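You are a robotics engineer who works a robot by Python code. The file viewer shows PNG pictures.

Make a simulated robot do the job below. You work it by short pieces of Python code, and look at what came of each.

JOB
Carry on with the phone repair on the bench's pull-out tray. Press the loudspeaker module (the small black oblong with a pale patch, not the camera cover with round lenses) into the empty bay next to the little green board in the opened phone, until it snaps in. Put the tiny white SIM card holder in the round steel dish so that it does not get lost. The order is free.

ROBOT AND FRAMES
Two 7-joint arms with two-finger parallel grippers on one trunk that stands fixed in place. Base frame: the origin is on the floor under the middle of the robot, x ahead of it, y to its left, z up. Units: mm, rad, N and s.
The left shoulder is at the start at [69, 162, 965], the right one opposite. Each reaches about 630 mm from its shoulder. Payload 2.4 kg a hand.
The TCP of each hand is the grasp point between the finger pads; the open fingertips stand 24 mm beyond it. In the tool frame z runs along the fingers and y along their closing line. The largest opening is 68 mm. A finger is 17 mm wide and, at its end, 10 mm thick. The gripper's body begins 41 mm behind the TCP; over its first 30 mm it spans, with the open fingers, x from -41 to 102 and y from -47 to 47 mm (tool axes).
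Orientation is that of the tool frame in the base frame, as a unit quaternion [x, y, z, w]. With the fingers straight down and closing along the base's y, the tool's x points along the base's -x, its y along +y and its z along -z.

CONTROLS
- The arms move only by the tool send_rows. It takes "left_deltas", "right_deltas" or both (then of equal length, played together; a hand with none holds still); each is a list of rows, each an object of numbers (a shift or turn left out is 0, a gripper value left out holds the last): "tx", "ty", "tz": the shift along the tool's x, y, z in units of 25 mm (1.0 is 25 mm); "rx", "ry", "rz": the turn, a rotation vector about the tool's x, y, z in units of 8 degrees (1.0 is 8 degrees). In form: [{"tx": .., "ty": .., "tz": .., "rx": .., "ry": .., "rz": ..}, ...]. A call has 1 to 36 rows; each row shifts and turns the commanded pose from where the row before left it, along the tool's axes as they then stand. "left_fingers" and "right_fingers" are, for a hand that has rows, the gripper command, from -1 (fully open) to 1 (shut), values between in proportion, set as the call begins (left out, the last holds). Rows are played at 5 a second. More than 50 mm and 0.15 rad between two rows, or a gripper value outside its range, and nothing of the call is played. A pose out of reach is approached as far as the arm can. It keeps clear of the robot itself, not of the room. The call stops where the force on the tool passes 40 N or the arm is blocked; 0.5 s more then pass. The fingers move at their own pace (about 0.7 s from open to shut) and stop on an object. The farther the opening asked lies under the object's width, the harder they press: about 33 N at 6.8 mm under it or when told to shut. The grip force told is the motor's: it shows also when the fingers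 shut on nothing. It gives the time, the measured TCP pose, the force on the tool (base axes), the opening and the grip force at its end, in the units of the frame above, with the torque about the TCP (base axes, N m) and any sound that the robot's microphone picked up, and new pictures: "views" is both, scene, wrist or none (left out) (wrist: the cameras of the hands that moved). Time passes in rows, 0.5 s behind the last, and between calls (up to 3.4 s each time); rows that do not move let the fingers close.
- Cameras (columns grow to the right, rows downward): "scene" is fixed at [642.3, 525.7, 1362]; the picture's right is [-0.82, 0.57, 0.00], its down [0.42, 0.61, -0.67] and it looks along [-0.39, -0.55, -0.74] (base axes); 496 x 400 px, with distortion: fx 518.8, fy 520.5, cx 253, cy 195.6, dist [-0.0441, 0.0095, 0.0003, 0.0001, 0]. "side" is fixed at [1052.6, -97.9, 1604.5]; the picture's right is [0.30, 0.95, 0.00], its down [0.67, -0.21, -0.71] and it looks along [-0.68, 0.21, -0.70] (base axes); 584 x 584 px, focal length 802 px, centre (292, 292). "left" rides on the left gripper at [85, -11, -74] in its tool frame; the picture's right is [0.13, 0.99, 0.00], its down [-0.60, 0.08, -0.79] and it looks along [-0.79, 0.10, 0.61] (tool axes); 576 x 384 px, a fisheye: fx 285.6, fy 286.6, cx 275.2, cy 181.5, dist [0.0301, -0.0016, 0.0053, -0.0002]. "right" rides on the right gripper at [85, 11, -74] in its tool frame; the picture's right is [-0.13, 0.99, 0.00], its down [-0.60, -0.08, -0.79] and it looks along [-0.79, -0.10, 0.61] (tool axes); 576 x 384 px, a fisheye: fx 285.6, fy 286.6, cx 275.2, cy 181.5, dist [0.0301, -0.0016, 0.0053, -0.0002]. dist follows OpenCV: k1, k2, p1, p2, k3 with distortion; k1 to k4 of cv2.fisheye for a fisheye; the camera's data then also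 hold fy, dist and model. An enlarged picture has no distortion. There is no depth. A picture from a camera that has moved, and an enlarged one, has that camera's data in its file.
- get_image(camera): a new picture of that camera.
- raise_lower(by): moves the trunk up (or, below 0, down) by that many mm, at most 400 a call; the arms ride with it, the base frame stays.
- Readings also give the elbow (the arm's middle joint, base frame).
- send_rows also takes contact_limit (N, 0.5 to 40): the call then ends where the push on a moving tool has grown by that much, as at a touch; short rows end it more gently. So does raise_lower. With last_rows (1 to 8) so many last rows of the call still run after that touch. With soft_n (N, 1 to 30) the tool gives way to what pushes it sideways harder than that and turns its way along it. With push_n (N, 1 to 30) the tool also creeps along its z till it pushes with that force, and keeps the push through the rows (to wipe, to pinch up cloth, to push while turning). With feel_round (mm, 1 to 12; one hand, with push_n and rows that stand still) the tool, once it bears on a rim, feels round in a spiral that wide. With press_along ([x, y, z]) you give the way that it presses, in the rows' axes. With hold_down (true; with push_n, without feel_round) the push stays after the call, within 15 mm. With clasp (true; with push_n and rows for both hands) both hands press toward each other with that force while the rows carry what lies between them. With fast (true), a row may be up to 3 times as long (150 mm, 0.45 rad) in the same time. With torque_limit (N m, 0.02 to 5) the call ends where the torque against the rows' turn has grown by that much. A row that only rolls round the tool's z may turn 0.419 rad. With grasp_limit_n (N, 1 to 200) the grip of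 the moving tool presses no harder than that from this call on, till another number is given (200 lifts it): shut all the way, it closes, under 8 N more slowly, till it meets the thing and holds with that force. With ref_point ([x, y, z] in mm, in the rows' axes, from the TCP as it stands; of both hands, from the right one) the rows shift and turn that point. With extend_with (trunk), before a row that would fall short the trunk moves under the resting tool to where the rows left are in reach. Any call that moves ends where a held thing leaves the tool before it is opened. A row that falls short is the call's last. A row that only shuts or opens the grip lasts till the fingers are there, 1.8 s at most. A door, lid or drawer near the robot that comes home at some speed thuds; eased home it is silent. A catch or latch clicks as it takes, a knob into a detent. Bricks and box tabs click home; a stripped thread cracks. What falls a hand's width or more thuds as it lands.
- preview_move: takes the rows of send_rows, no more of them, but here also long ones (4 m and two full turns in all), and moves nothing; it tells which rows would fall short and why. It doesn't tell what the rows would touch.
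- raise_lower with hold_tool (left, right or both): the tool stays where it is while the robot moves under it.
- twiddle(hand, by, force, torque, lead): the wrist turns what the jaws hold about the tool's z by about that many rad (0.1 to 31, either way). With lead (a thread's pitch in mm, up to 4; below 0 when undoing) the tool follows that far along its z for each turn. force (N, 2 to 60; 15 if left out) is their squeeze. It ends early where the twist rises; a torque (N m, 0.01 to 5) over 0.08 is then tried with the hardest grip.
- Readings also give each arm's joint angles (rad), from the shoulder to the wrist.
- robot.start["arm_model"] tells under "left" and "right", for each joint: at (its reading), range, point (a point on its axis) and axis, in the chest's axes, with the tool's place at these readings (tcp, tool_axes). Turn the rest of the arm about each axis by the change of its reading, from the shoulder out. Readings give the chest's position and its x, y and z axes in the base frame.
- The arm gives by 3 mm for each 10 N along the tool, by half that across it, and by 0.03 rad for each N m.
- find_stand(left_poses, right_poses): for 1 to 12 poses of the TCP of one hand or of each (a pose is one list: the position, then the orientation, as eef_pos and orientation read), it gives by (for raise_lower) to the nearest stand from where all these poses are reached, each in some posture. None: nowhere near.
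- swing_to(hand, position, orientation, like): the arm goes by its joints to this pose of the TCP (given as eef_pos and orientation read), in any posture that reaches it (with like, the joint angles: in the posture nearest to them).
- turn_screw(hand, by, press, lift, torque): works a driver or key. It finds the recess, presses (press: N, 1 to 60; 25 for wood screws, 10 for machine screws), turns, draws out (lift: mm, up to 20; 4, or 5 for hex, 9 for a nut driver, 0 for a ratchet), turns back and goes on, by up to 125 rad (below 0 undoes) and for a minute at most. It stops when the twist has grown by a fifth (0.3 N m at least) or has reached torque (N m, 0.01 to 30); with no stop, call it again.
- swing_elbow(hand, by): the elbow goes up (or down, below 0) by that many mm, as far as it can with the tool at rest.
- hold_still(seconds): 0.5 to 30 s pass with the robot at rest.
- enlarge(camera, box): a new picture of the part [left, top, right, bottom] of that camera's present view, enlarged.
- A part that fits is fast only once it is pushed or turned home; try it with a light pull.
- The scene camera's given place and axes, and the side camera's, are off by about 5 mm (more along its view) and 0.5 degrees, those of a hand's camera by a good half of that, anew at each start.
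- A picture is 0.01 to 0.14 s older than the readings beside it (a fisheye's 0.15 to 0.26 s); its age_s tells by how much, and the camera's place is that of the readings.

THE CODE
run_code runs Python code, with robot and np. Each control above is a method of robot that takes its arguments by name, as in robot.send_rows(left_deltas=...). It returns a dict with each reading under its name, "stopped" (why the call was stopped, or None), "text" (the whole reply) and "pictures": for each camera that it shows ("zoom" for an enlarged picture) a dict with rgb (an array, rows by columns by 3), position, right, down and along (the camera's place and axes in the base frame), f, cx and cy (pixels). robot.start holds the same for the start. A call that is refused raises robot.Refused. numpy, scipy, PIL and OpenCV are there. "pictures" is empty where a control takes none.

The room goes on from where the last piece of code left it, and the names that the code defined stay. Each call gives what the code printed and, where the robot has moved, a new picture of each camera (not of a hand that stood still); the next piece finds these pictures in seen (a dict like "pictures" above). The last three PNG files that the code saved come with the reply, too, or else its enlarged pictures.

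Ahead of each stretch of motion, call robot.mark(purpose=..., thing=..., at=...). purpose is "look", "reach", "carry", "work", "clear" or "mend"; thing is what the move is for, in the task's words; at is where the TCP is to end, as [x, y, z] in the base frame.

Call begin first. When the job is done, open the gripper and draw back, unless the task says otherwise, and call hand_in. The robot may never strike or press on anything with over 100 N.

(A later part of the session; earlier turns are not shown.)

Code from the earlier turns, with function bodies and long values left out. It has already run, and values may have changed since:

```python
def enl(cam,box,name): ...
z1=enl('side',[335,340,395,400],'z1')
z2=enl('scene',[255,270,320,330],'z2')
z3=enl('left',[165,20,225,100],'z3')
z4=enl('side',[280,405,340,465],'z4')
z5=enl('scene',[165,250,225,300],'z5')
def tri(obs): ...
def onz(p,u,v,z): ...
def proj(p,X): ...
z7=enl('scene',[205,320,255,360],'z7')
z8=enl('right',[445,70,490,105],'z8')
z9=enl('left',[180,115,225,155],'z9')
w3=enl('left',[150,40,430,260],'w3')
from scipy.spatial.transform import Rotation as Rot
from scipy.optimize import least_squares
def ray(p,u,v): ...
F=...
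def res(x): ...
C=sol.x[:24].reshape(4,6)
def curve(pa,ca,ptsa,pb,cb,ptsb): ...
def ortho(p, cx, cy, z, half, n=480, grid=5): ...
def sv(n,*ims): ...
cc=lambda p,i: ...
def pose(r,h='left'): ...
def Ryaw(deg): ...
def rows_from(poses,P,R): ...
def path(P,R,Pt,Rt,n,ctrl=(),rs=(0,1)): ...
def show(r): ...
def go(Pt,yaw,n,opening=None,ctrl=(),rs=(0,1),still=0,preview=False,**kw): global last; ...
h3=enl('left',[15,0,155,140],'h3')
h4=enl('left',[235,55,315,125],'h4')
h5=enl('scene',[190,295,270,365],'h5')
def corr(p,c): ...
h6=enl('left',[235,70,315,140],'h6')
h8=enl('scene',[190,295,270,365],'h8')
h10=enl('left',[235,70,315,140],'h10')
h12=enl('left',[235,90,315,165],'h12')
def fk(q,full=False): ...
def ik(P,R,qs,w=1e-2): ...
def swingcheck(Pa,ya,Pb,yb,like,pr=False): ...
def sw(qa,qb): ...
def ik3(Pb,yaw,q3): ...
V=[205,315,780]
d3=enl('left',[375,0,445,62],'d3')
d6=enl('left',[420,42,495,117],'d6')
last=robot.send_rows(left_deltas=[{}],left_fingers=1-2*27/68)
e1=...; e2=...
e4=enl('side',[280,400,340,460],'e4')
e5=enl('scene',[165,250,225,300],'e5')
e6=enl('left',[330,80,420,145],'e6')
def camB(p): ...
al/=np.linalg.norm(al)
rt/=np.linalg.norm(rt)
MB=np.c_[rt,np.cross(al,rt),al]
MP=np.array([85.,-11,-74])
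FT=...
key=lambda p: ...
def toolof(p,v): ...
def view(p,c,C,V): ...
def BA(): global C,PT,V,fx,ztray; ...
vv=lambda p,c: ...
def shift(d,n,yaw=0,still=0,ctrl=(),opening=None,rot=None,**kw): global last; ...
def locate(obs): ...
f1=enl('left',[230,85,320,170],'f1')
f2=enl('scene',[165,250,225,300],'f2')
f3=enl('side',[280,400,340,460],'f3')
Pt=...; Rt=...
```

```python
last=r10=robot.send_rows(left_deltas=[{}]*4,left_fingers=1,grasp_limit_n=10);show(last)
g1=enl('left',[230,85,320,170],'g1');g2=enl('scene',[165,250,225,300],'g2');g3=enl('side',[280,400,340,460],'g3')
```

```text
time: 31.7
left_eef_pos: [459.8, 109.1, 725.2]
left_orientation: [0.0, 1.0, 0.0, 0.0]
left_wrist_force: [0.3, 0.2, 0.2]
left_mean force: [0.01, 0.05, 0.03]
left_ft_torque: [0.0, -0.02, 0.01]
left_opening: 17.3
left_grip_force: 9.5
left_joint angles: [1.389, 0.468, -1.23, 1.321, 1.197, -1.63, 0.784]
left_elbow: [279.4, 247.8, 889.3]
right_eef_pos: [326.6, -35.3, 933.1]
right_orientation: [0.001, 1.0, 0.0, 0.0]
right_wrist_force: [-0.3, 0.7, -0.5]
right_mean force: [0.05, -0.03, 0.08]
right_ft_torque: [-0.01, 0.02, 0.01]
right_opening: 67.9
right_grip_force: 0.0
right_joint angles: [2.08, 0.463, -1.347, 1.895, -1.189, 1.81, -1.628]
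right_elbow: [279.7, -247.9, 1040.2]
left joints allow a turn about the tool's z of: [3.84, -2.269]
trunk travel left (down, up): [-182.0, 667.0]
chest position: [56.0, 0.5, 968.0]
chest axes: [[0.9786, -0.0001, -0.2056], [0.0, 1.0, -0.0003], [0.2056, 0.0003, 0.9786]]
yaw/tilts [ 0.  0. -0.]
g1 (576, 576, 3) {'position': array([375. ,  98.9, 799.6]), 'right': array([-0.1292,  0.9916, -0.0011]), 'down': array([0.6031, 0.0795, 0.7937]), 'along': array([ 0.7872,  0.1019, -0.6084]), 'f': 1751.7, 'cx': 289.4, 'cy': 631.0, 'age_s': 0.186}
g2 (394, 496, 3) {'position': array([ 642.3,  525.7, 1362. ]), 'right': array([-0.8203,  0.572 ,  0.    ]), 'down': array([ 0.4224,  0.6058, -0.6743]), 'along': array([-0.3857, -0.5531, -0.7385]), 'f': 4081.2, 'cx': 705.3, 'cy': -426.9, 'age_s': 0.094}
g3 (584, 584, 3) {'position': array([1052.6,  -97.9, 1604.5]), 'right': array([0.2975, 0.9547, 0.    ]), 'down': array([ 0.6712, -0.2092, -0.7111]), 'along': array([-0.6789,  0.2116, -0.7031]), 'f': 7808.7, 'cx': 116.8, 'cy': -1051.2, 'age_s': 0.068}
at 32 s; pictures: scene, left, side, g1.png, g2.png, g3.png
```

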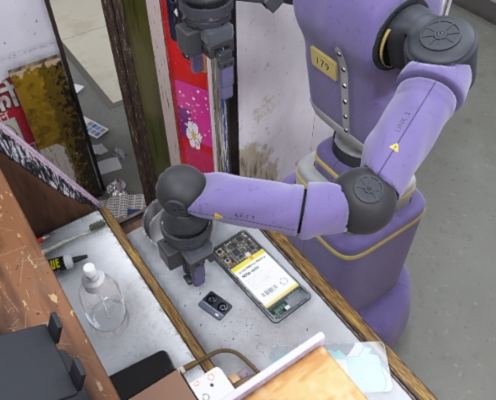

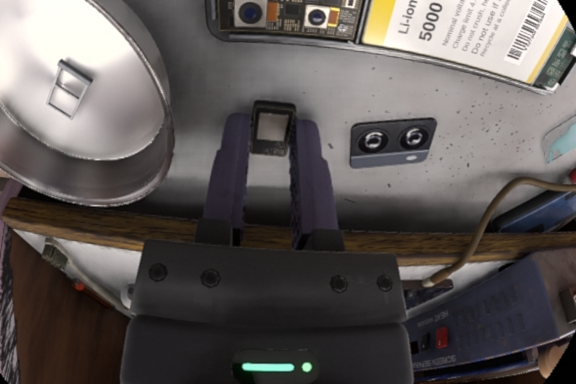

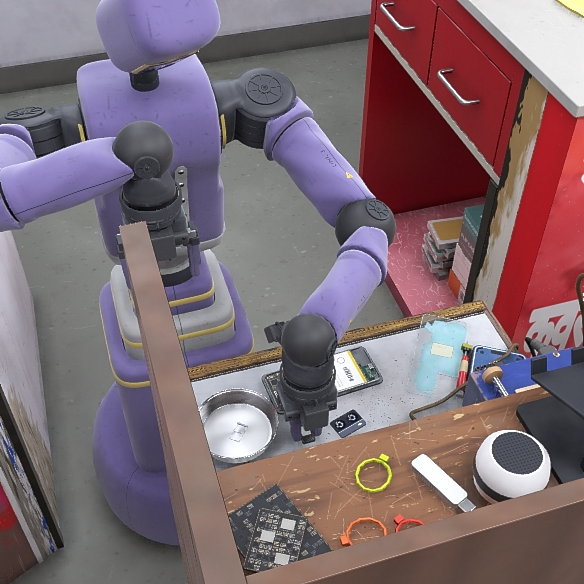

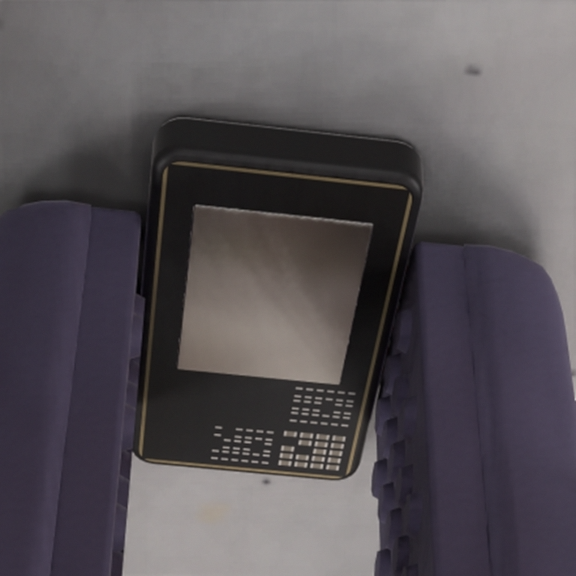

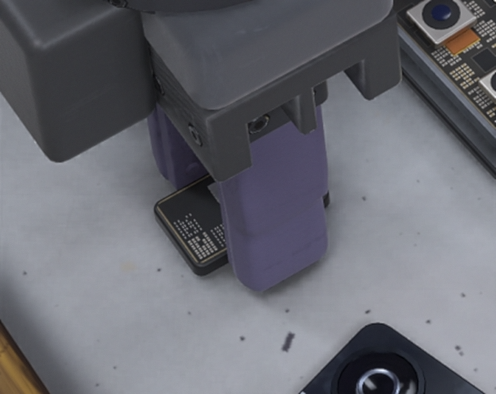

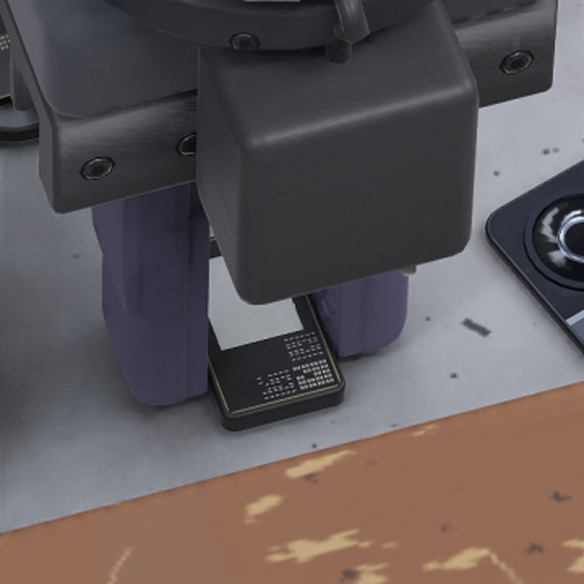

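```python
W={'W1':[(z3,2,298,133),(z1,1,237,66),(z2,0,379,146),(h3,2,86,171)],'W2':[(z3,2,340,178),(z1,1,282,87),(z2,0,373,175),(h3,2,112,150)],'W3':[(z3,2,196,134),(z1,1,147,100),(z2,0,328,105),(h3,2,149,269)],
'flex':[(z3,2,263,294),(z1,1,243,229),(z2,0,252,184),(h3,2,317,303)],'board':[(z3,2,259,341),(z1,1,252,261),(z2,0,223,194),(h3,2,353,311)],'yel':[(z3,2,156,143),(z1,1,115,110),(z2,0,307,84),(h3,2,171,304)]}
for k,o in W.items():
    r=tri([(vv(p,c),u,v) for p,c,u,v in o]);PT[k]=r[0];print(k,r)
sv('o1',*[ortho(vv(p,i),360,228,706.5,24,n=480) for p,i in[(z3,2),(h3,2),(z1,1)]])
```

```text
W1 (array([338.7, 232. , 706.6]), [0.1, 0.1, 0.2, 0.1])
W2 (array([344.4, 237.3, 706.5]), [0.2, 0.2, 0.1, 0.1])
W3 (array([341. , 216.8, 706.4]), [0.1, 0.0, 0.4, 0.4])
flex (array([367., 222., 704.]), [1.3, 0.6, 0.7, 2.2])
board (array([374. , 221.2, 704.6]), [0.2, 0.3, 0.1, 0.5])
yel (array([342.5, 210.9, 707.7]), [0.1, 0.1, 0.2, 0.2])
at 32 s; pictures: o1.png
```

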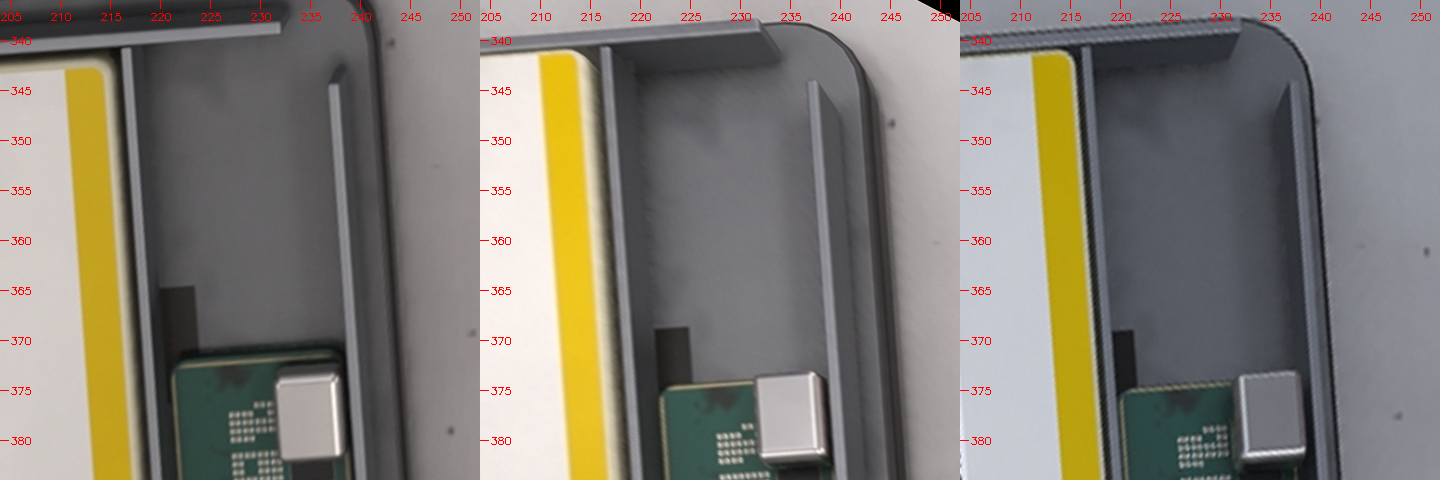

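```python
Pg,Rg=locate([(g1,PT['p1'],194,205),(g1,PT['p2'],373,224),(g1,PT['p3'],340,384),(g1,PT['p4'],178,368)])
SC=np.array([459.1,111.05,704.24]);sp_tool=Rg.inv().apply(SC-Pg);print(sp_tool)
BAY=np.array([356.3,227.9])
robot.mark(purpose='carry',thing='loudspeaker module to the empty bay in the phone',at=[356.3,227.9,731.5])
d=np.array([356.3,227.9,740])-Pg
r11=shift(d,11,yaw=3.95,ctrl=[(0,0,45),d+[0,0,35]],still=1)
i1=enl('left',[230,70,320,160],'i1');i2=enl('scene',[255,270,320,330],'i2');i3=enl('side',[335,340,395,400],'i3')
print({k:proj(vv(i1,2),PT[k]).round() for k in W})
```

```text
tool [459.55 111.09 725.56] [-0.1  -0.09 -0.06] res 1.8 sd [0.24 0.05 0.28]
[ 0.48111448 -0.01518913 21.31709804]
{'stopped': None, 'time': 35.1, 'left_eef_pos': [355.9, 225.5, 738.8], 'left_orientation': [-0.036, 0.999, -0.001, 0.001], 'left_wrist_force': [-0.4, -0.4, 1.2], 'left_ft_torque': [-0.02, 0.01, 0.02], 'left_opening': 17.3, 'left_grip_force': 9.3, 'left_joint angles': [1.22, 1.126, -1.145, 1.997, 1.323, -1.587, 0.892], 'left_elbow': [182.6, 365.7, 909.5], "left joints allow a turn about the tool's z of": [3.84, -2.094]}
[]
i1 (576, 576, 3) {'position': array([269.7, 208.4, 814.2]), 'right': array([-0.2007,  0.9797, -0.001 ]), 'down': array([0.5944, 0.1226, 0.7948]), 'along': array([ 0.7787,  0.1589, -0.607 ]), 'f': 1714.4, 'cx': 288.9, 'cy': 704.5, 'age_s': 0.188}
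i2 (394, 496, 3) {'position': array([ 642.3,  525.7, 1362. ]), 'right': array([-0.8203,  0.572 ,  0.    ]), 'down': array([ 0.4224,  0.6058, -0.6743]), 'along': array([-0.3857, -0.5531, -0.7385]), 'f': 3394.3, 'cx': 21.2, 'cy': -485.6, 'age_s': 0.096}
i3 (584, 584, 3) {'position': array([1052.6,  -97.9, 1604.5]), 'right': array([0.2975, 0.9547, 0.    ]), 'down': array([ 0.6712, -0.2092, -0.7111]), 'along': array([-0.6789,  0.2116, -0.7031]), 'f': 7808.7, 'cx': -418.5, 'cy': -467.2, 'age_s': 0.07}
{'W1': array([399., 158.]), 'W2': array([449., 235.]), 'W3': array([182., 145.]), 'flex': array([197., 403.]), 'board': array([175., 465.]), 'yel': array([ 95., 159.])}
at 35 s; pictures: scene, left, side, i1.png, i2.png, i3.png
```

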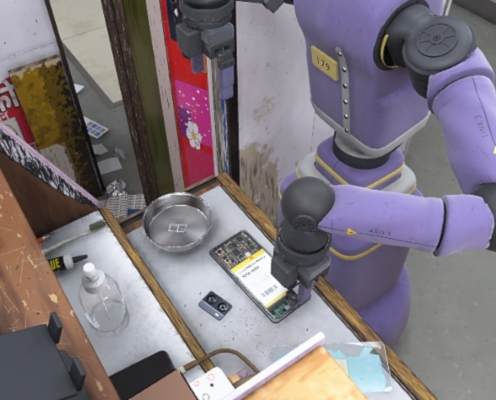

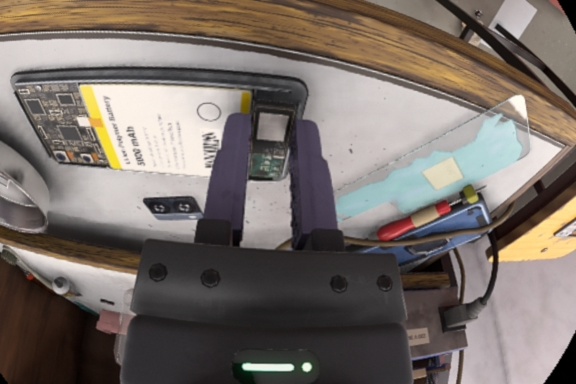

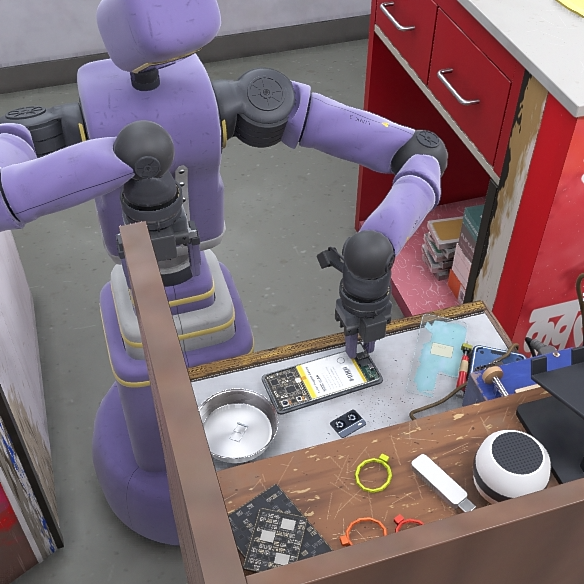

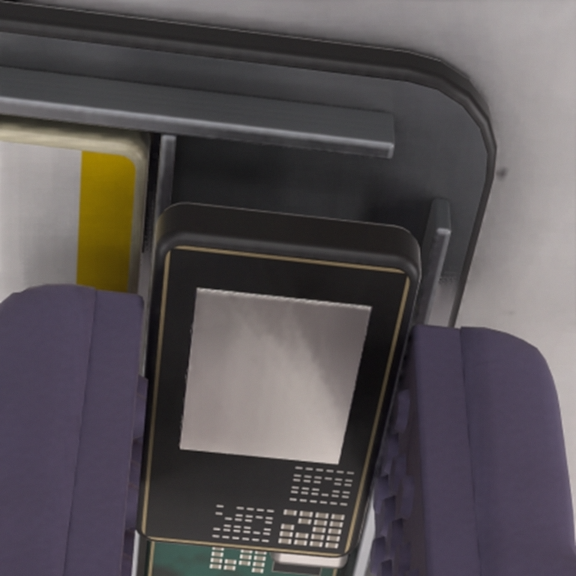

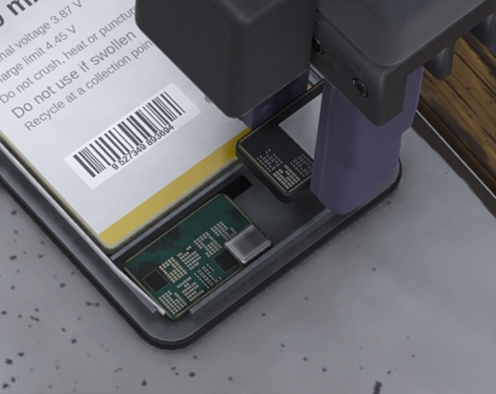

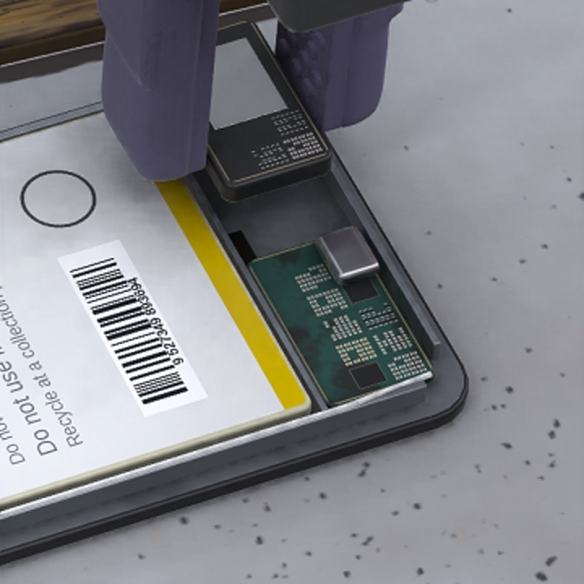

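```python
i4=enl('left',[180,85,260,160],'i4')
Pt,Rt=locate([(i1,PT['W1'],393,151),(i1,PT['W2'],443,231),(i1,PT['W3'],168,139),(i1,PT['yel'],81,151)])
print('speaker',Pt+Rt.apply(sp_tool), 'circle',proj(vv(i4,2),PT['circle']))
a2_=tri([(vv(i1,2),371,307),(vv(i3,1),245,37)]);a3_=tri([(vv(i1,2),340,464),(vv(i3,1),287,107)])
print(a2_,a3_)
Rz=Rot.from_euler('z',4,degrees=True)
print(a2_[0]+Rz.apply(SC-PT['p2']),a3_[0]+Rz.apply(SC-PT['p3']))
sv('o1',ortho(vv(i1,2),356,228,706.5,24),ortho(vv(i1,2),356,228,a3_[0][2],24),ortho(vv(i3,1),356,228,a3_[0][2],24))
```

```text
i4 (576, 576, 3) {'position': array([269.7, 208.4, 814.2]), 'right': array([-0.2007,  0.9797, -0.001 ]), 'down': array([0.5944, 0.1226, 0.7948]), 'along': array([ 0.7787,  0.1589, -0.607 ]), 'f': 1890.4, 'cx': 676.3, 'cy': 700.4, 'age_s': 0.188}
tool [355.91 226.62 737.99] [ 4.23 -0.15 -0.07] res 2.2 sd [0.17 0.07 0.23]
speaker [355.48659321 226.54012834 716.67077564] circle [216.44582677 224.88913826]
(array([342.9, 231.1, 718.2]), [0.2, 0.2]) (array([357.6, 232.4, 718.1]), [0.2, 0.2])
[354.21881162 225.98567836 718.20968294] [354.06591969 226.18631357 718.10045245]
at 35 s; pictures: i4.png, o1.png
```

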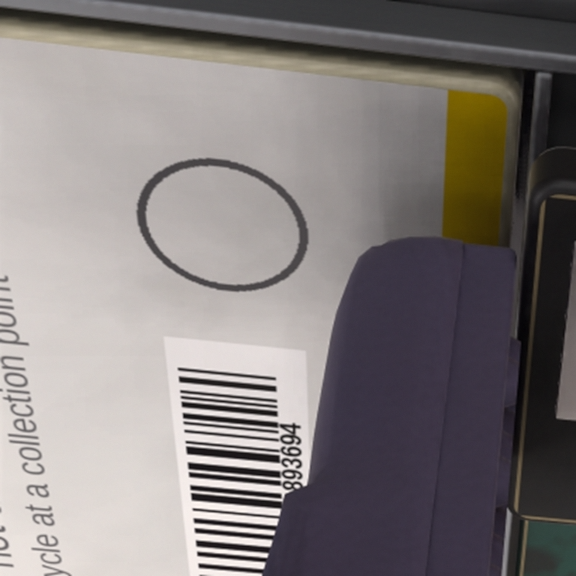

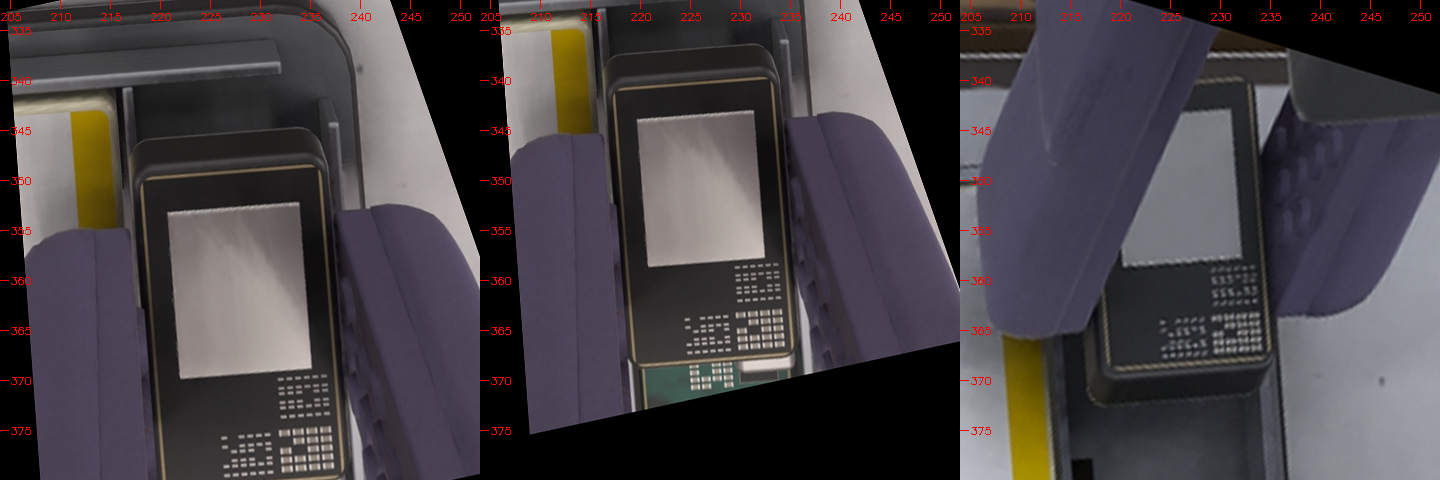

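```python
Pt,Rt=locate([(i1,PT['W1'],393,151),(i1,PT['W2'],443,231),(i1,PT['W3'],168,139),(i1,PT['yel'],81,151),(i4,PT['circle'],222,225)]);print(Pt+Rt.apply(sp_tool))
r12=shift([2.1,1.75,-5],3,still=1,contact_limit=3)
j1=enl('left',[230,70,320,160],'j1');j2=enl('scene',[255,270,320,330],'j2');j3=enl('side',[335,340,395,400],'j3')
```

```text
tool [355.42 226.51 738.7 ] [ 4.08 -0.15 -0.15] res 3.7 sd [0.12 0.06 0.15]
[355.00106814 226.40495859 717.3811347 ]
{'stopped': None, 'time': 36.0, 'left_eef_pos': [357.0, 225.8, 734.3], 'left_orientation': [-0.036, 0.999, -0.001, 0.001], 'left_wrist_force': [-1.0, -0.8, 0.2], 'left_ft_torque': [0.02, 0.03, -0.02], 'left_opening': 17.3, 'left_grip_force': 9.5, 'left_joint angles': [1.211, 1.119, -1.15, 1.977, 1.312, -1.574, 0.878], 'left_elbow': [179.6, 367.3, 907.4], "left joints allow a turn about the tool's z of": [3.84, -2.094]}
[]
j1 (576, 576, 3) {'position': array([272.3, 209.1, 808.5]), 'right': array([-0.1996,  0.9799,  0.0005]), 'down': array([0.5937, 0.1205, 0.7956]), 'along': array([ 0.7796,  0.1591, -0.6058]), 'f': 1714.4, 'cx': 288.9, 'cy': 704.5, 'age_s': 0.173}
j2 (394, 496, 3) {'position': array([ 642.3,  525.7, 1362. ]), 'right': array([-0.8203,  0.572 ,  0.    ]), 'down': array([ 0.4224,  0.6058, -0.6743]), 'along': array([-0.3857, -0.5531, -0.7385]), 'f': 3394.3, 'cx': 21.2, 'cy': -485.6, 'age_s': 0.114}
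j3 (584, 584, 3) {'position': array([1052.6,  -97.9, 1604.5]), 'right': array([0.2975, 0.9547, 0.    ]), 'down': array([ 0.6712, -0.2092, -0.7111]), 'along': array([-0.6789,  0.2116, -0.7031]), 'f': 7808.7, 'cx': -418.5, 'cy': -467.2, 'age_s': 0.089}
at 36 s; pictures: scene, left, side, j1.png, j2.png, j3.png
```

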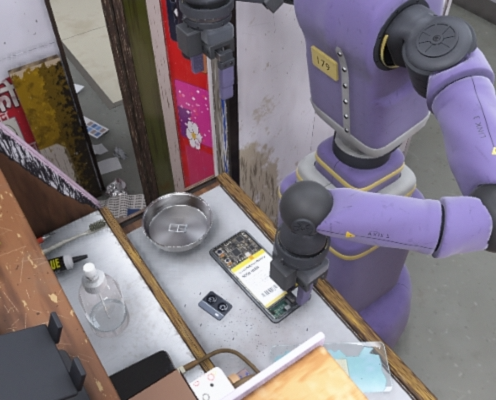

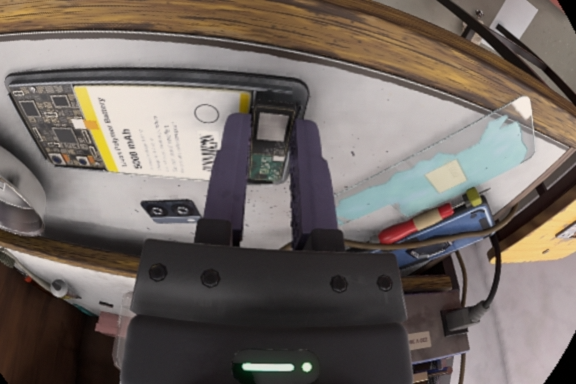

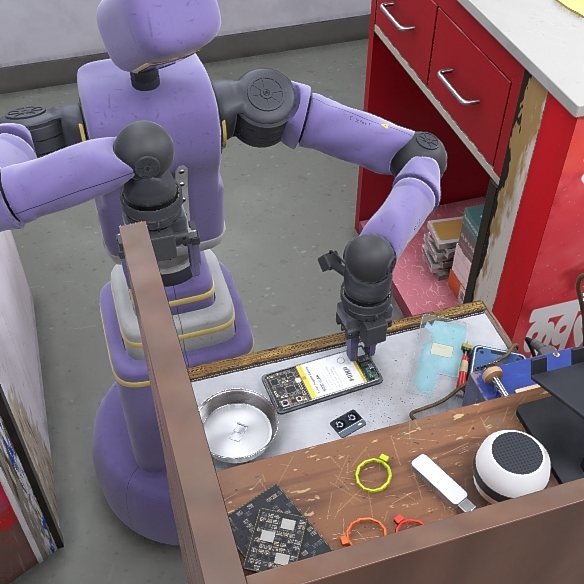

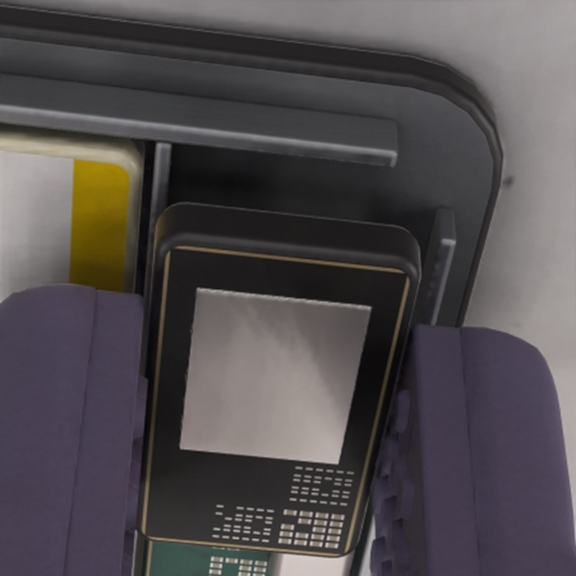

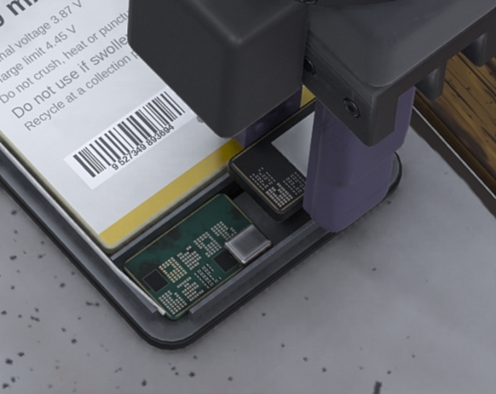

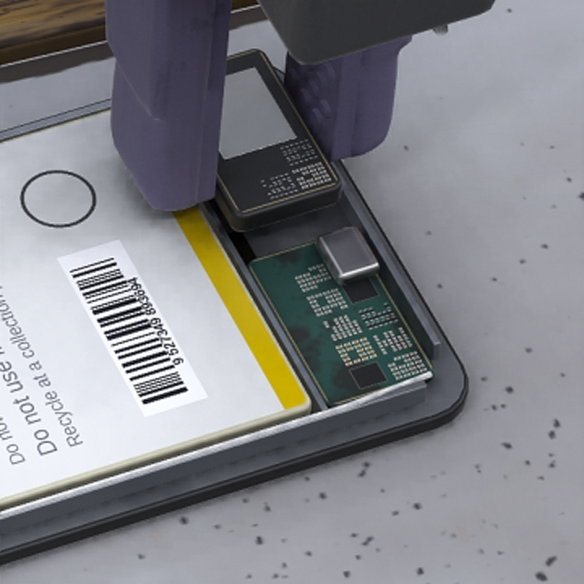

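```python
Pt,Rt=locate([(j1,PT['W1'],396,160),(j1,PT['W2'],448,242),(j1,PT['W3'],162,146),(j1,PT['yel'],74,159)]);print(Pt+Rt.apply(sp_tool))
a2_=tri([(vv(j1,2),371,307),(vv(j3,1),255,67)]);a3_=tri([(vv(j1,2),340,464),(vv(j3,1),297,138)]);a4_=tri([(vv(j1,2),180,448),(vv(j3,1),224,160),(vv(j2,0),271,142)])
print(a2_,a3_,a4_)
print(a2_[0]+Rz.apply(SC-PT['p2']),a3_[0]+Rz.apply(SC-PT['p3']),a4_[0]+Rz.apply(SC-PT['p4']))
```

```text
tool [357.95 227.06 734.02] [ 4.26 -0.21 -0.06] res 3.9 sd [0.16 0.06 0.22]
[357.54449665 226.98349909 712.7024343 ]
(array([345.4, 231.9, 713.7]), [0.0, 0.0]) (array([360.2, 233.1, 713.6]), [0.1, 0.1]) (array([361. , 221.2, 713.8]), [0.2, 0.1, 0.2])
[356.71881162 226.78567836 713.70968294] [356.66591969 226.88631357 713.60045245] [356.60512219 226.86614792 713.78809636]
at 36 s; pictures: none, as the robot has not moved
```

```python
last=r13=robot.send_rows(left_deltas=[{'ty':1.05/25,'tx':0.1/25,'tz':0.8/25}]+[{'tz':0.6/25}]*8,contact_limit=2.5);show(last)
k1=enl('left',[230,70,320,160],'k1');k2=enl('scene',[255,270,320,330],'k2');k3=enl('side',[335,340,395,400],'k3')
```

```text
time: 37.9
left_eef_pos: [357.2, 229.1, 731.9]
left_orientation: [-0.036, 0.999, -0.001, 0.001]
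left_wrist_force: [0.0, 0.2, -0.4]
left_ft_torque: [-0.01, -0.05, 0.0]
left_opening: 17.3
left_grip_force: 9.7
left_joint angles: [1.204, 1.122, -1.15, 1.969, 1.307, -1.566, 0.869]
left_elbow: [180.9, 367.4, 907.8]
right_eef_pos: [324.9, -34.9, 932.8]
right_orientation: [0.001, 1.0, 0.0, 0.0]
right_wrist_force: [0.3, -0.2, -0.2]
right_ft_torque: [0.0, -0.01, -0.01]
right_opening: 67.9
right_grip_force: 0.0
right_joint angles: [2.079, 0.463, -1.349, 1.892, -1.19, 1.81, -1.632]
right_elbow: [280.2, -248.4, 1037.9]
left joints allow a turn about the tool's z of: [3.84, -2.094]
trunk travel left (down, up): [-182.0, 667.0]
chest position: [53.6, 1.8, 969.6]
chest axes: [[0.9788, -0.0002, -0.2047], [0.0, 1.0, -0.0012], [0.2047, 0.0012, 0.9788]]
stopped in row 7 (left hand): the force on the tool changed by as much as was asked; the commanded pose now lies on the row's line, as far along as the tool got
yaw/tilts [ 4.13 -0.12 -0.11]
k1 (576, 576, 3) {'position': array([273.7, 211.2, 805.9]), 'right': array([-0.2011,  0.9795, -0.0007]), 'down': array([0.5939, 0.1225, 0.7951]), 'along': array([ 0.779 ,  0.1595, -0.6065]), 'f': 1714.4, 'cx': 288.9, 'cy': 704.5, 'age_s': 0.19}
k2 (394, 496, 3) {'position': array([ 642.3,  525.7, 1362. ]), 'right': array([-0.8203,  0.572 ,  0.    ]), 'down': array([ 0.4224,  0.6058, -0.6743]), 'along': array([-0.3857, -0.5531, -0.7385]), 'f': 3394.3, 'cx': 21.2, 'cy': -485.6, 'age_s': 0.064}
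k3 (584, 584, 3) {'position': array([1052.6,  -97.9, 1604.5]), 'right': array([0.2975, 0.9547, 0.    ]), 'down': array([ 0.6712, -0.2092, -0.7111]), 'along': array([-0.6789,  0.2116, -0.7031]), 'f': 7808.7, 'cx': -418.5, 'cy': -467.2, 'age_s': 0.105}
at 38 s; pictures: scene, side, k1.png, k2.png, k3.png
```

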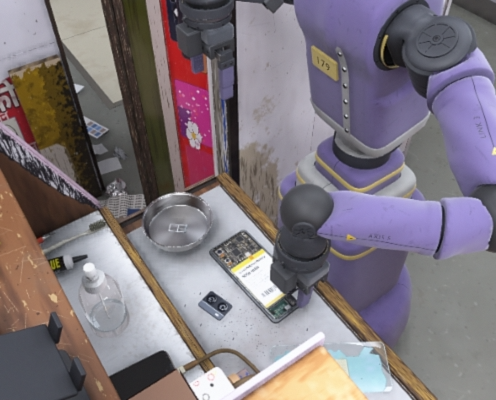

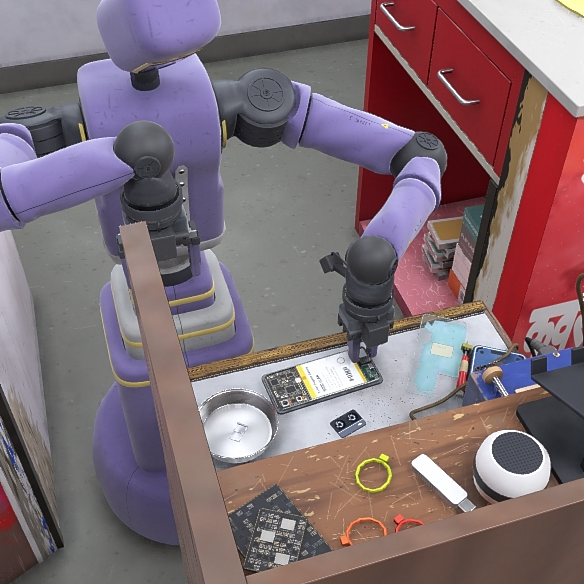

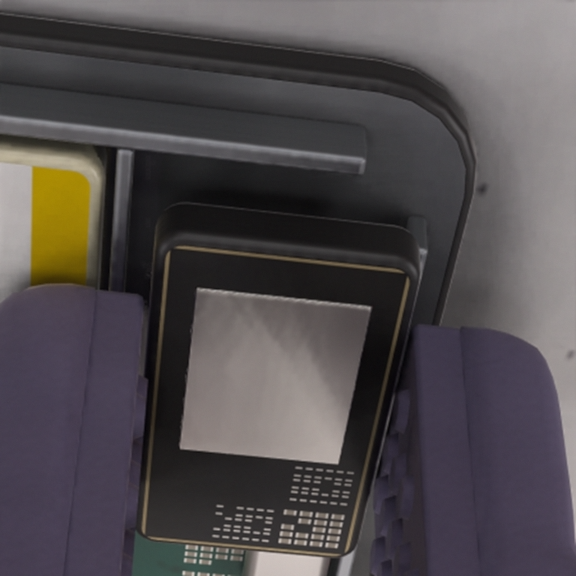

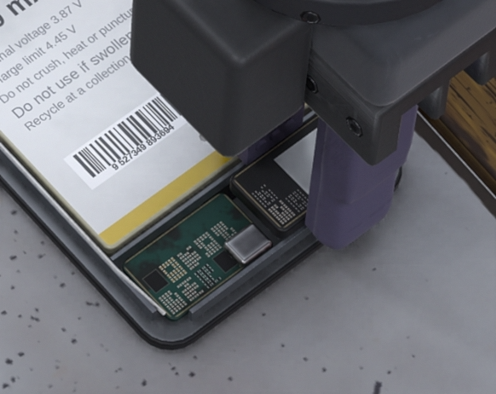

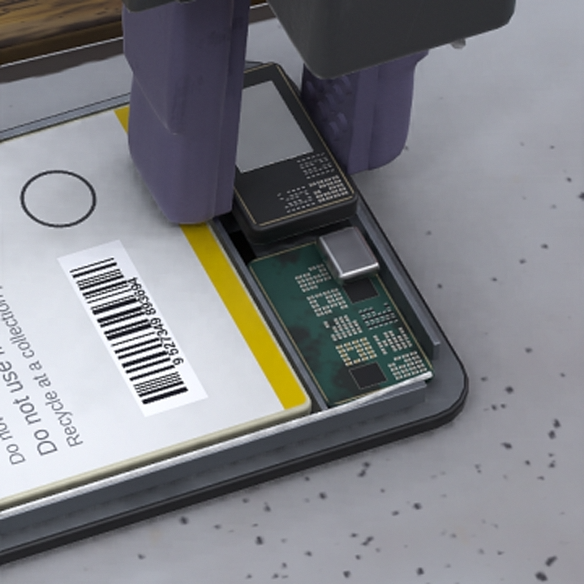

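```python
def spk(pl,pd,w,s):
    Pt,Rt=locate([(pl,PT[k],*uv) for k,uv in w.items()]);print(Pt+Rt.apply(sp_tool))
    H={'p2':(371,307),'p3':(340,464),'p4':(180,448)}
    for k,uv in s.items():
        a=tri([(vv(pl,2),*H[k]),(vv(pd,1),*uv)]);print(k,(a[0]+Rz.apply(SC-PT[k])).round(2),a[1])
spk(k1,k3,{'W1':(364,168),'W3':(125,152),'yel':(32,166)},{'p2':(271,80),'p3':(313,150),'p4':(240,172)})
```

```text
tool [359.01 229.6  731.01] [ 4.33 -0.2  -0.11] res 2.2 sd [0.2  0.06 0.28]
[358.60704558 229.50835585 709.69591094]
p2 [357.62 229.19 710.91] [0.0, 0.0]
p3 [357.47 229.39 710.9 ] [0.1, 0.1]
p4 [357.51 229.37 710.89] [0.1, 0.1]
at 38 s; pictures: none, as the robot has not moved
```

```python
r14=shift([-1.0,-1.45,0.2],2,still=1)
k1=enl('left',[230,70,320,160],'k1');k2=enl('scene',[255,270,320,330],'k2');k3=enl('side',[335,340,395,400],'k3')
```

```text
{'stopped': None, 'time': 38.6, 'left_eef_pos': [356.0, 228.0, 731.2], 'left_orientation': [-0.036, 0.999, 0.0, 0.002], 'left_wrist_force': [-0.6, 0.3, 0.8], 'left_ft_torque': [0.01, -0.01, -0.02], 'left_opening': 17.3, 'left_grip_force': 9.3, 'left_joint angles': [1.204, 1.121, -1.152, 1.977, 1.306, -1.567, 0.878], 'left_elbow': [180.6, 368.1, 908.4], "left joints allow a turn about the tool's z of": [3.84, -2.094]}
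[]
k1 (576, 576, 3) {'position': array([271.7, 209.5, 806.6]), 'right': array([-0.2009,  0.9796, -0.0013]), 'down': array([0.5932, 0.1227, 0.7956]), 'along': array([ 0.7796,  0.1592, -0.6057]), 'f': 1714.4, 'cx': 288.9, 'cy': 704.5, 'age_s': 0.174}
k2 (394, 496, 3) {'position': array([ 642.3,  525.7, 1362. ]), 'right': array([-0.8203,  0.572 ,  0.    ]), 'down': array([ 0.4224,  0.6058, -0.6743]), 'along': array([-0.3857, -0.5531, -0.7385]), 'f': 3394.3, 'cx': 21.2, 'cy': -485.6, 'age_s': 0.081}
k3 (584, 584, 3) {'position': array([1052.6,  -97.9, 1604.5]), 'right': array([0.2975, 0.9547, 0.    ]), 'down': array([ 0.6712, -0.2092, -0.7111]), 'along': array([-0.6789,  0.2116, -0.7031]), 'f': 7808.7, 'cx': -418.5, 'cy': -467.2, 'age_s': 0.056}
at 39 s; pictures: scene, side, k1.png, k2.png, k3.png
```

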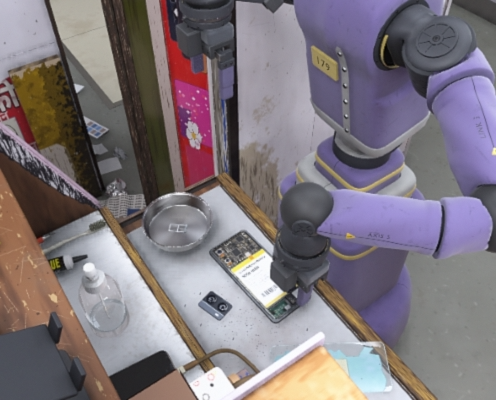

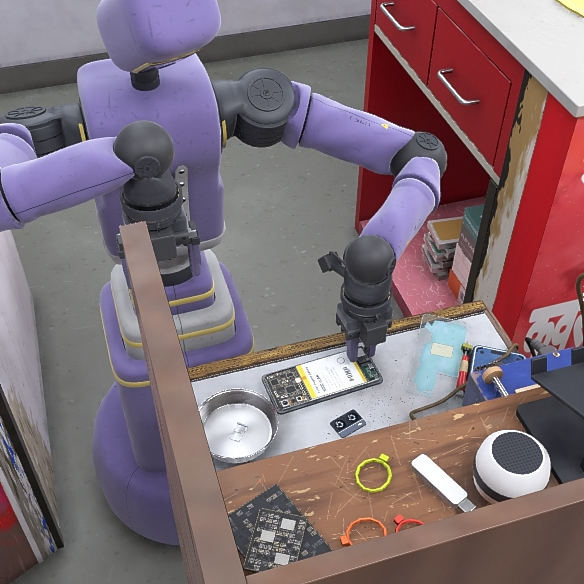

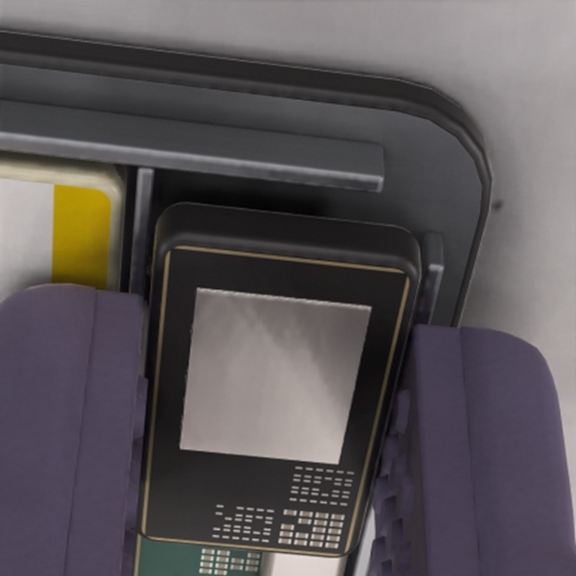

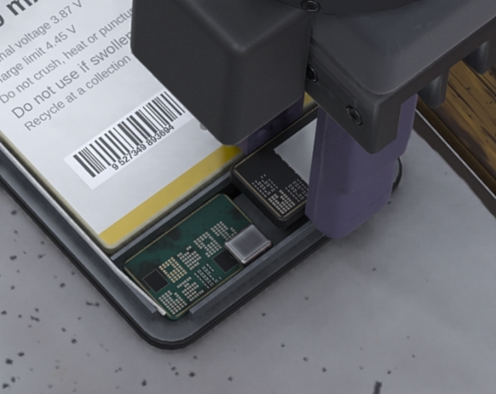

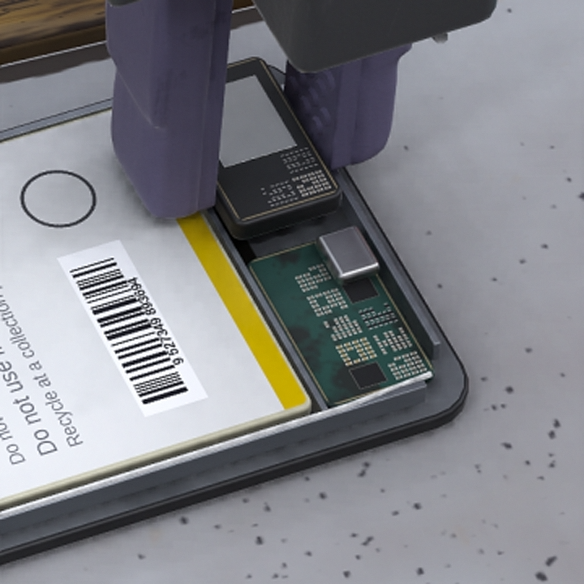

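```python
spk(k1,k3,{'W1':(382,185),'W2':(435,267),'W3':(146,171),'yel':(53,184)},{'p2':(256,75),'p3':(298,145),'p4':(225,167)})
c=tri([(vv(k1,2),340,464),(vv(k3,1),298,145)])[0]+Rz.apply(SC-PT['p3'])
if abs(c[1]-227.9)<.5 and abs(c[0]-356.3)<1:
    last=r15=robot.send_rows(left_deltas=[{'tz':0.5/25}]*6,contact_limit=3);show(last)
    k1=enl('left',[230,70,320,160],'k1');k2=enl('scene',[255,270,320,330],'k2');k3=enl('side',[335,340,395,400],'k3')
```

```text
tool [357.83 228.11 731.13] [ 4.32 -0.24 -0.12] res 1.9 sd [0.16 0.05 0.21]
[357.43894973 228.01752465 709.81404238]
p2 [356.22 227.49 711.21] [0.2, 0.2]
p3 [356.07 227.69 711.2 ] [0.2, 0.2]
p4 [356.11 227.67 711.19] [0.3, 0.3]
time: 40.2
left_eef_pos: [357.6, 227.2, 731.2]
left_orientation: [-0.035, 0.999, -0.001, 0.002]
left_wrist_force: [0.1, 0.2, 0.2]
left_ft_torque: [0.01, 0.03, -0.03]
left_opening: 17.3
left_grip_force: 8.9
left_joint angles: [1.201, 1.121, -1.152, 1.976, 1.306, -1.564, 0.874]
left_elbow: [177.8, 364.2, 907.5]
right_eef_pos: [324.8, -35.0, 932.8]
right_orientation: [0.001, 1.0, 0.0, 0.0]
right_wrist_force: [0.7, -0.3, 0.5]
right_ft_torque: [0.01, -0.01, 0.01]
right_opening: 67.9
right_grip_force: 0.0
right_joint angles: [2.079, 0.463, -1.347, 1.892, -1.19, 1.81, -1.632]
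right_elbow: [280.2, -248.4, 1037.9]
left joints allow a turn about the tool's z of: [3.84, -2.094]
trunk travel left (down, up): [-182.0, 667.0]
chest position: [53.6, 1.8, 969.6]
chest axes: [[0.9788, -0.0002, -0.2047], [0.0, 1.0, -0.0012], [0.2047, 0.0012, 0.9788]]
stopped in row 5 (left hand): the force on the tool changed by as much as was asked; the commanded pose now lies on the row's line, as far along as the tool got
yaw/tilts [ 4.01 -0.23 -0.11]
k1 (576, 576, 3) {'position': array([272.9, 210.6, 805.4]), 'right': array([-0.2004,  0.9797, -0.0012]), 'down': array([0.5935, 0.1224, 0.7955]), 'along': array([ 0.7795,  0.1587, -0.606 ]), 'f': 1714.4, 'cx': 288.9, 'cy': 704.5, 'age_s': 0.17}
k2 (394, 496, 3) {'position': array([ 642.3,  525.7, 1362. ]), 'right': array([-0.8203,  0.572 ,  0.    ]), 'down': array([ 0.4224,  0.6058, -0.6743]), 'along': array([-0.3857, -0.5531, -0.7385]), 'f': 3394.3, 'cx': 21.2, 'cy': -485.6, 'age_s': 0.111}
k3 (584, 584, 3) {'position': array([1052.6,  -97.9, 1604.5]), 'right': array([0.2975, 0.9547, 0.    ]), 'down': array([ 0.6712, -0.2092, -0.7111]), 'along': array([-0.6789,  0.2116, -0.7031]), 'f': 7808.7, 'cx': -418.5, 'cy': -467.2, 'age_s': 0.085}
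at 40 s; pictures: scene, side, k1.png, k2.png, k3.png
```

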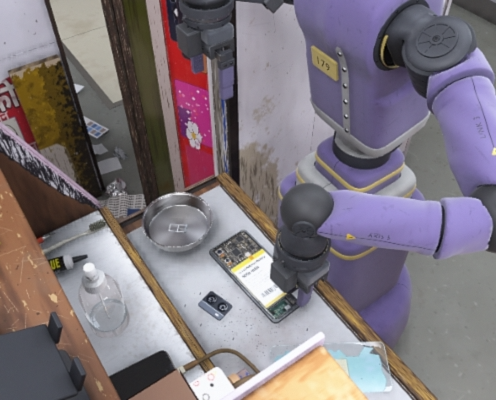

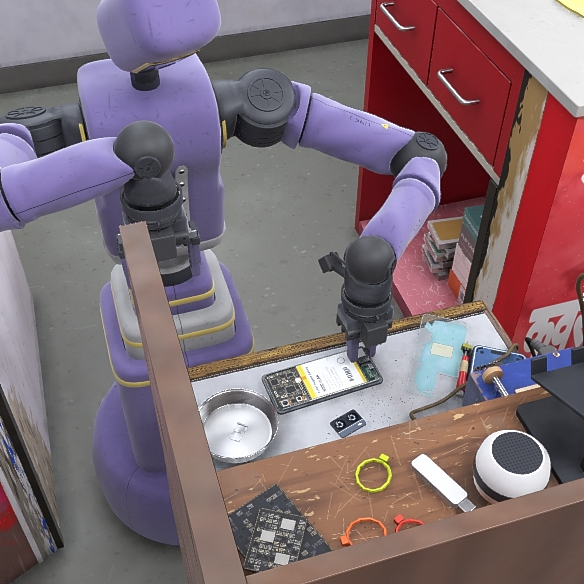

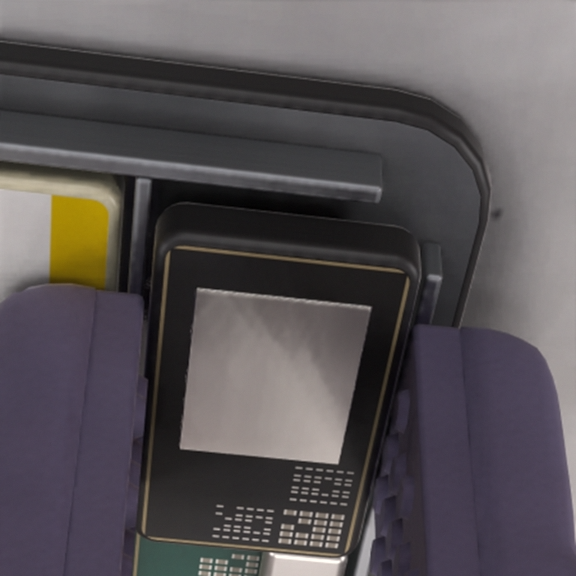

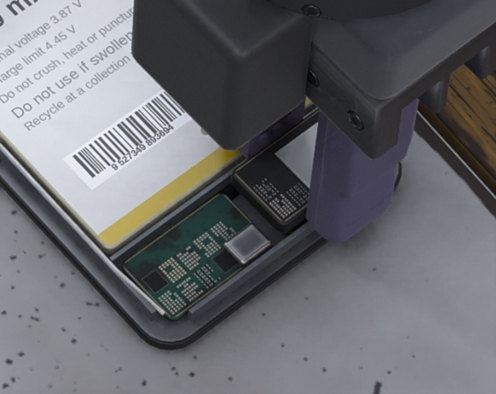

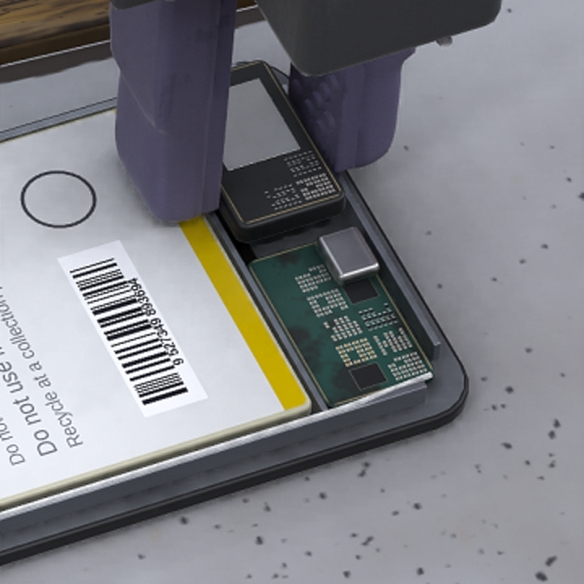

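```python
spk(k1,k3,{'W1':(380,196),'W2':(433,278),'W3':(143,181),'yel':(51,195)},{'p2':(259,79),'p3':(301,149),'p4':(228,171)})
last=r16=robot.send_rows(left_deltas=[{}],left_fingers=1-2*22/68);show(last)
l1=enl('left',[230,70,320,160],'l1');l2=enl('scene',[255,270,320,330],'l2');l3=enl('side',[335,340,395,400],'l3')
```

```text
tool [357.49 228.2  730.41] [ 4.33 -0.21 -0.16] res 2.1 sd [0.16 0.05 0.21]
[357.09044523 228.09253036 709.09632676]
p2 [356.32 227.89 710.11] [0.0, 0.0]
p3 [356.17 227.99 710.1 ] [0.0, 0.0]
p4 [356.21 227.97 710.09] [0.1, 0.1]
time: 40.8
left_eef_pos: [357.2, 226.8, 731.4]
left_orientation: [-0.037, 0.999, -0.001, 0.001]
left_wrist_force: [-0.2, 0.2, -0.6]
left_mean force: [0.15, -0.28, -0.18]
left_ft_torque: [-0.02, -0.05, 0.0]
left_opening: 22.5
left_grip_force: 0.1
left_joint angles: [1.201, 1.121, -1.15, 1.977, 1.307, -1.566, 0.876]
left_elbow: [177.8, 364.2, 907.5]
right_eef_pos: [324.9, -35.1, 932.8]
right_orientation: [0.001, 1.0, 0.0, 0.0]
right_wrist_force: [-0.6, -0.5, -0.4]
right_mean force: [-0.06, -0.02, -0.11]
right_ft_torque: [-0.02, 0.0, 0.02]
right_opening: 67.9
right_grip_force: 0.1
right_joint angles: [2.079, 0.463, -1.347, 1.892, -1.19, 1.81, -1.632]
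right_elbow: [280.2, -248.4, 1037.9]
left joints allow a turn about the tool's z of: [3.84, -2.094]
trunk travel left (down, up): [-182.0, 667.0]
chest position: [53.6, 1.8, 969.6]
chest axes: [[0.9788, -0.0003, -0.2047], [0.0, 1.0, -0.0012], [0.2047, 0.0012, 0.9788]]
yaw/tilts [ 4.24 -0.12 -0.11]
l1 (576, 576, 3) {'position': array([272.5, 210.3, 805.6]), 'right': array([-0.2005,  0.9797, -0.0018]), 'down': array([0.5945, 0.1231, 0.7946]), 'along': array([ 0.7787,  0.1583, -0.6071]), 'f': 1714.4, 'cx': 288.9, 'cy': 704.5, 'age_s': 0.171}
l2 (394, 496, 3) {'position': array([ 642.3,  525.7, 1362. ]), 'right': array([-0.8203,  0.572 ,  0.    ]), 'down': array([ 0.4224,  0.6058, -0.6743]), 'along': array([-0.3857, -0.5531, -0.7385]), 'f': 3394.3, 'cx': 21.2, 'cy': -485.6, 'age_s': 0.112}
l3 (584, 584, 3) {'position': array([1052.6,  -97.9, 1604.5]), 'right': array([0.2975, 0.9547, 0.    ]), 'down': array([ 0.6712, -0.2092, -0.7111]), 'along': array([-0.6789,  0.2116, -0.7031]), 'f': 7808.7, 'cx': -418.5, 'cy': -467.2, 'age_s': 0.086}
at 41 s; pictures: scene, left, side, l1.png, l2.png, l3.png
```

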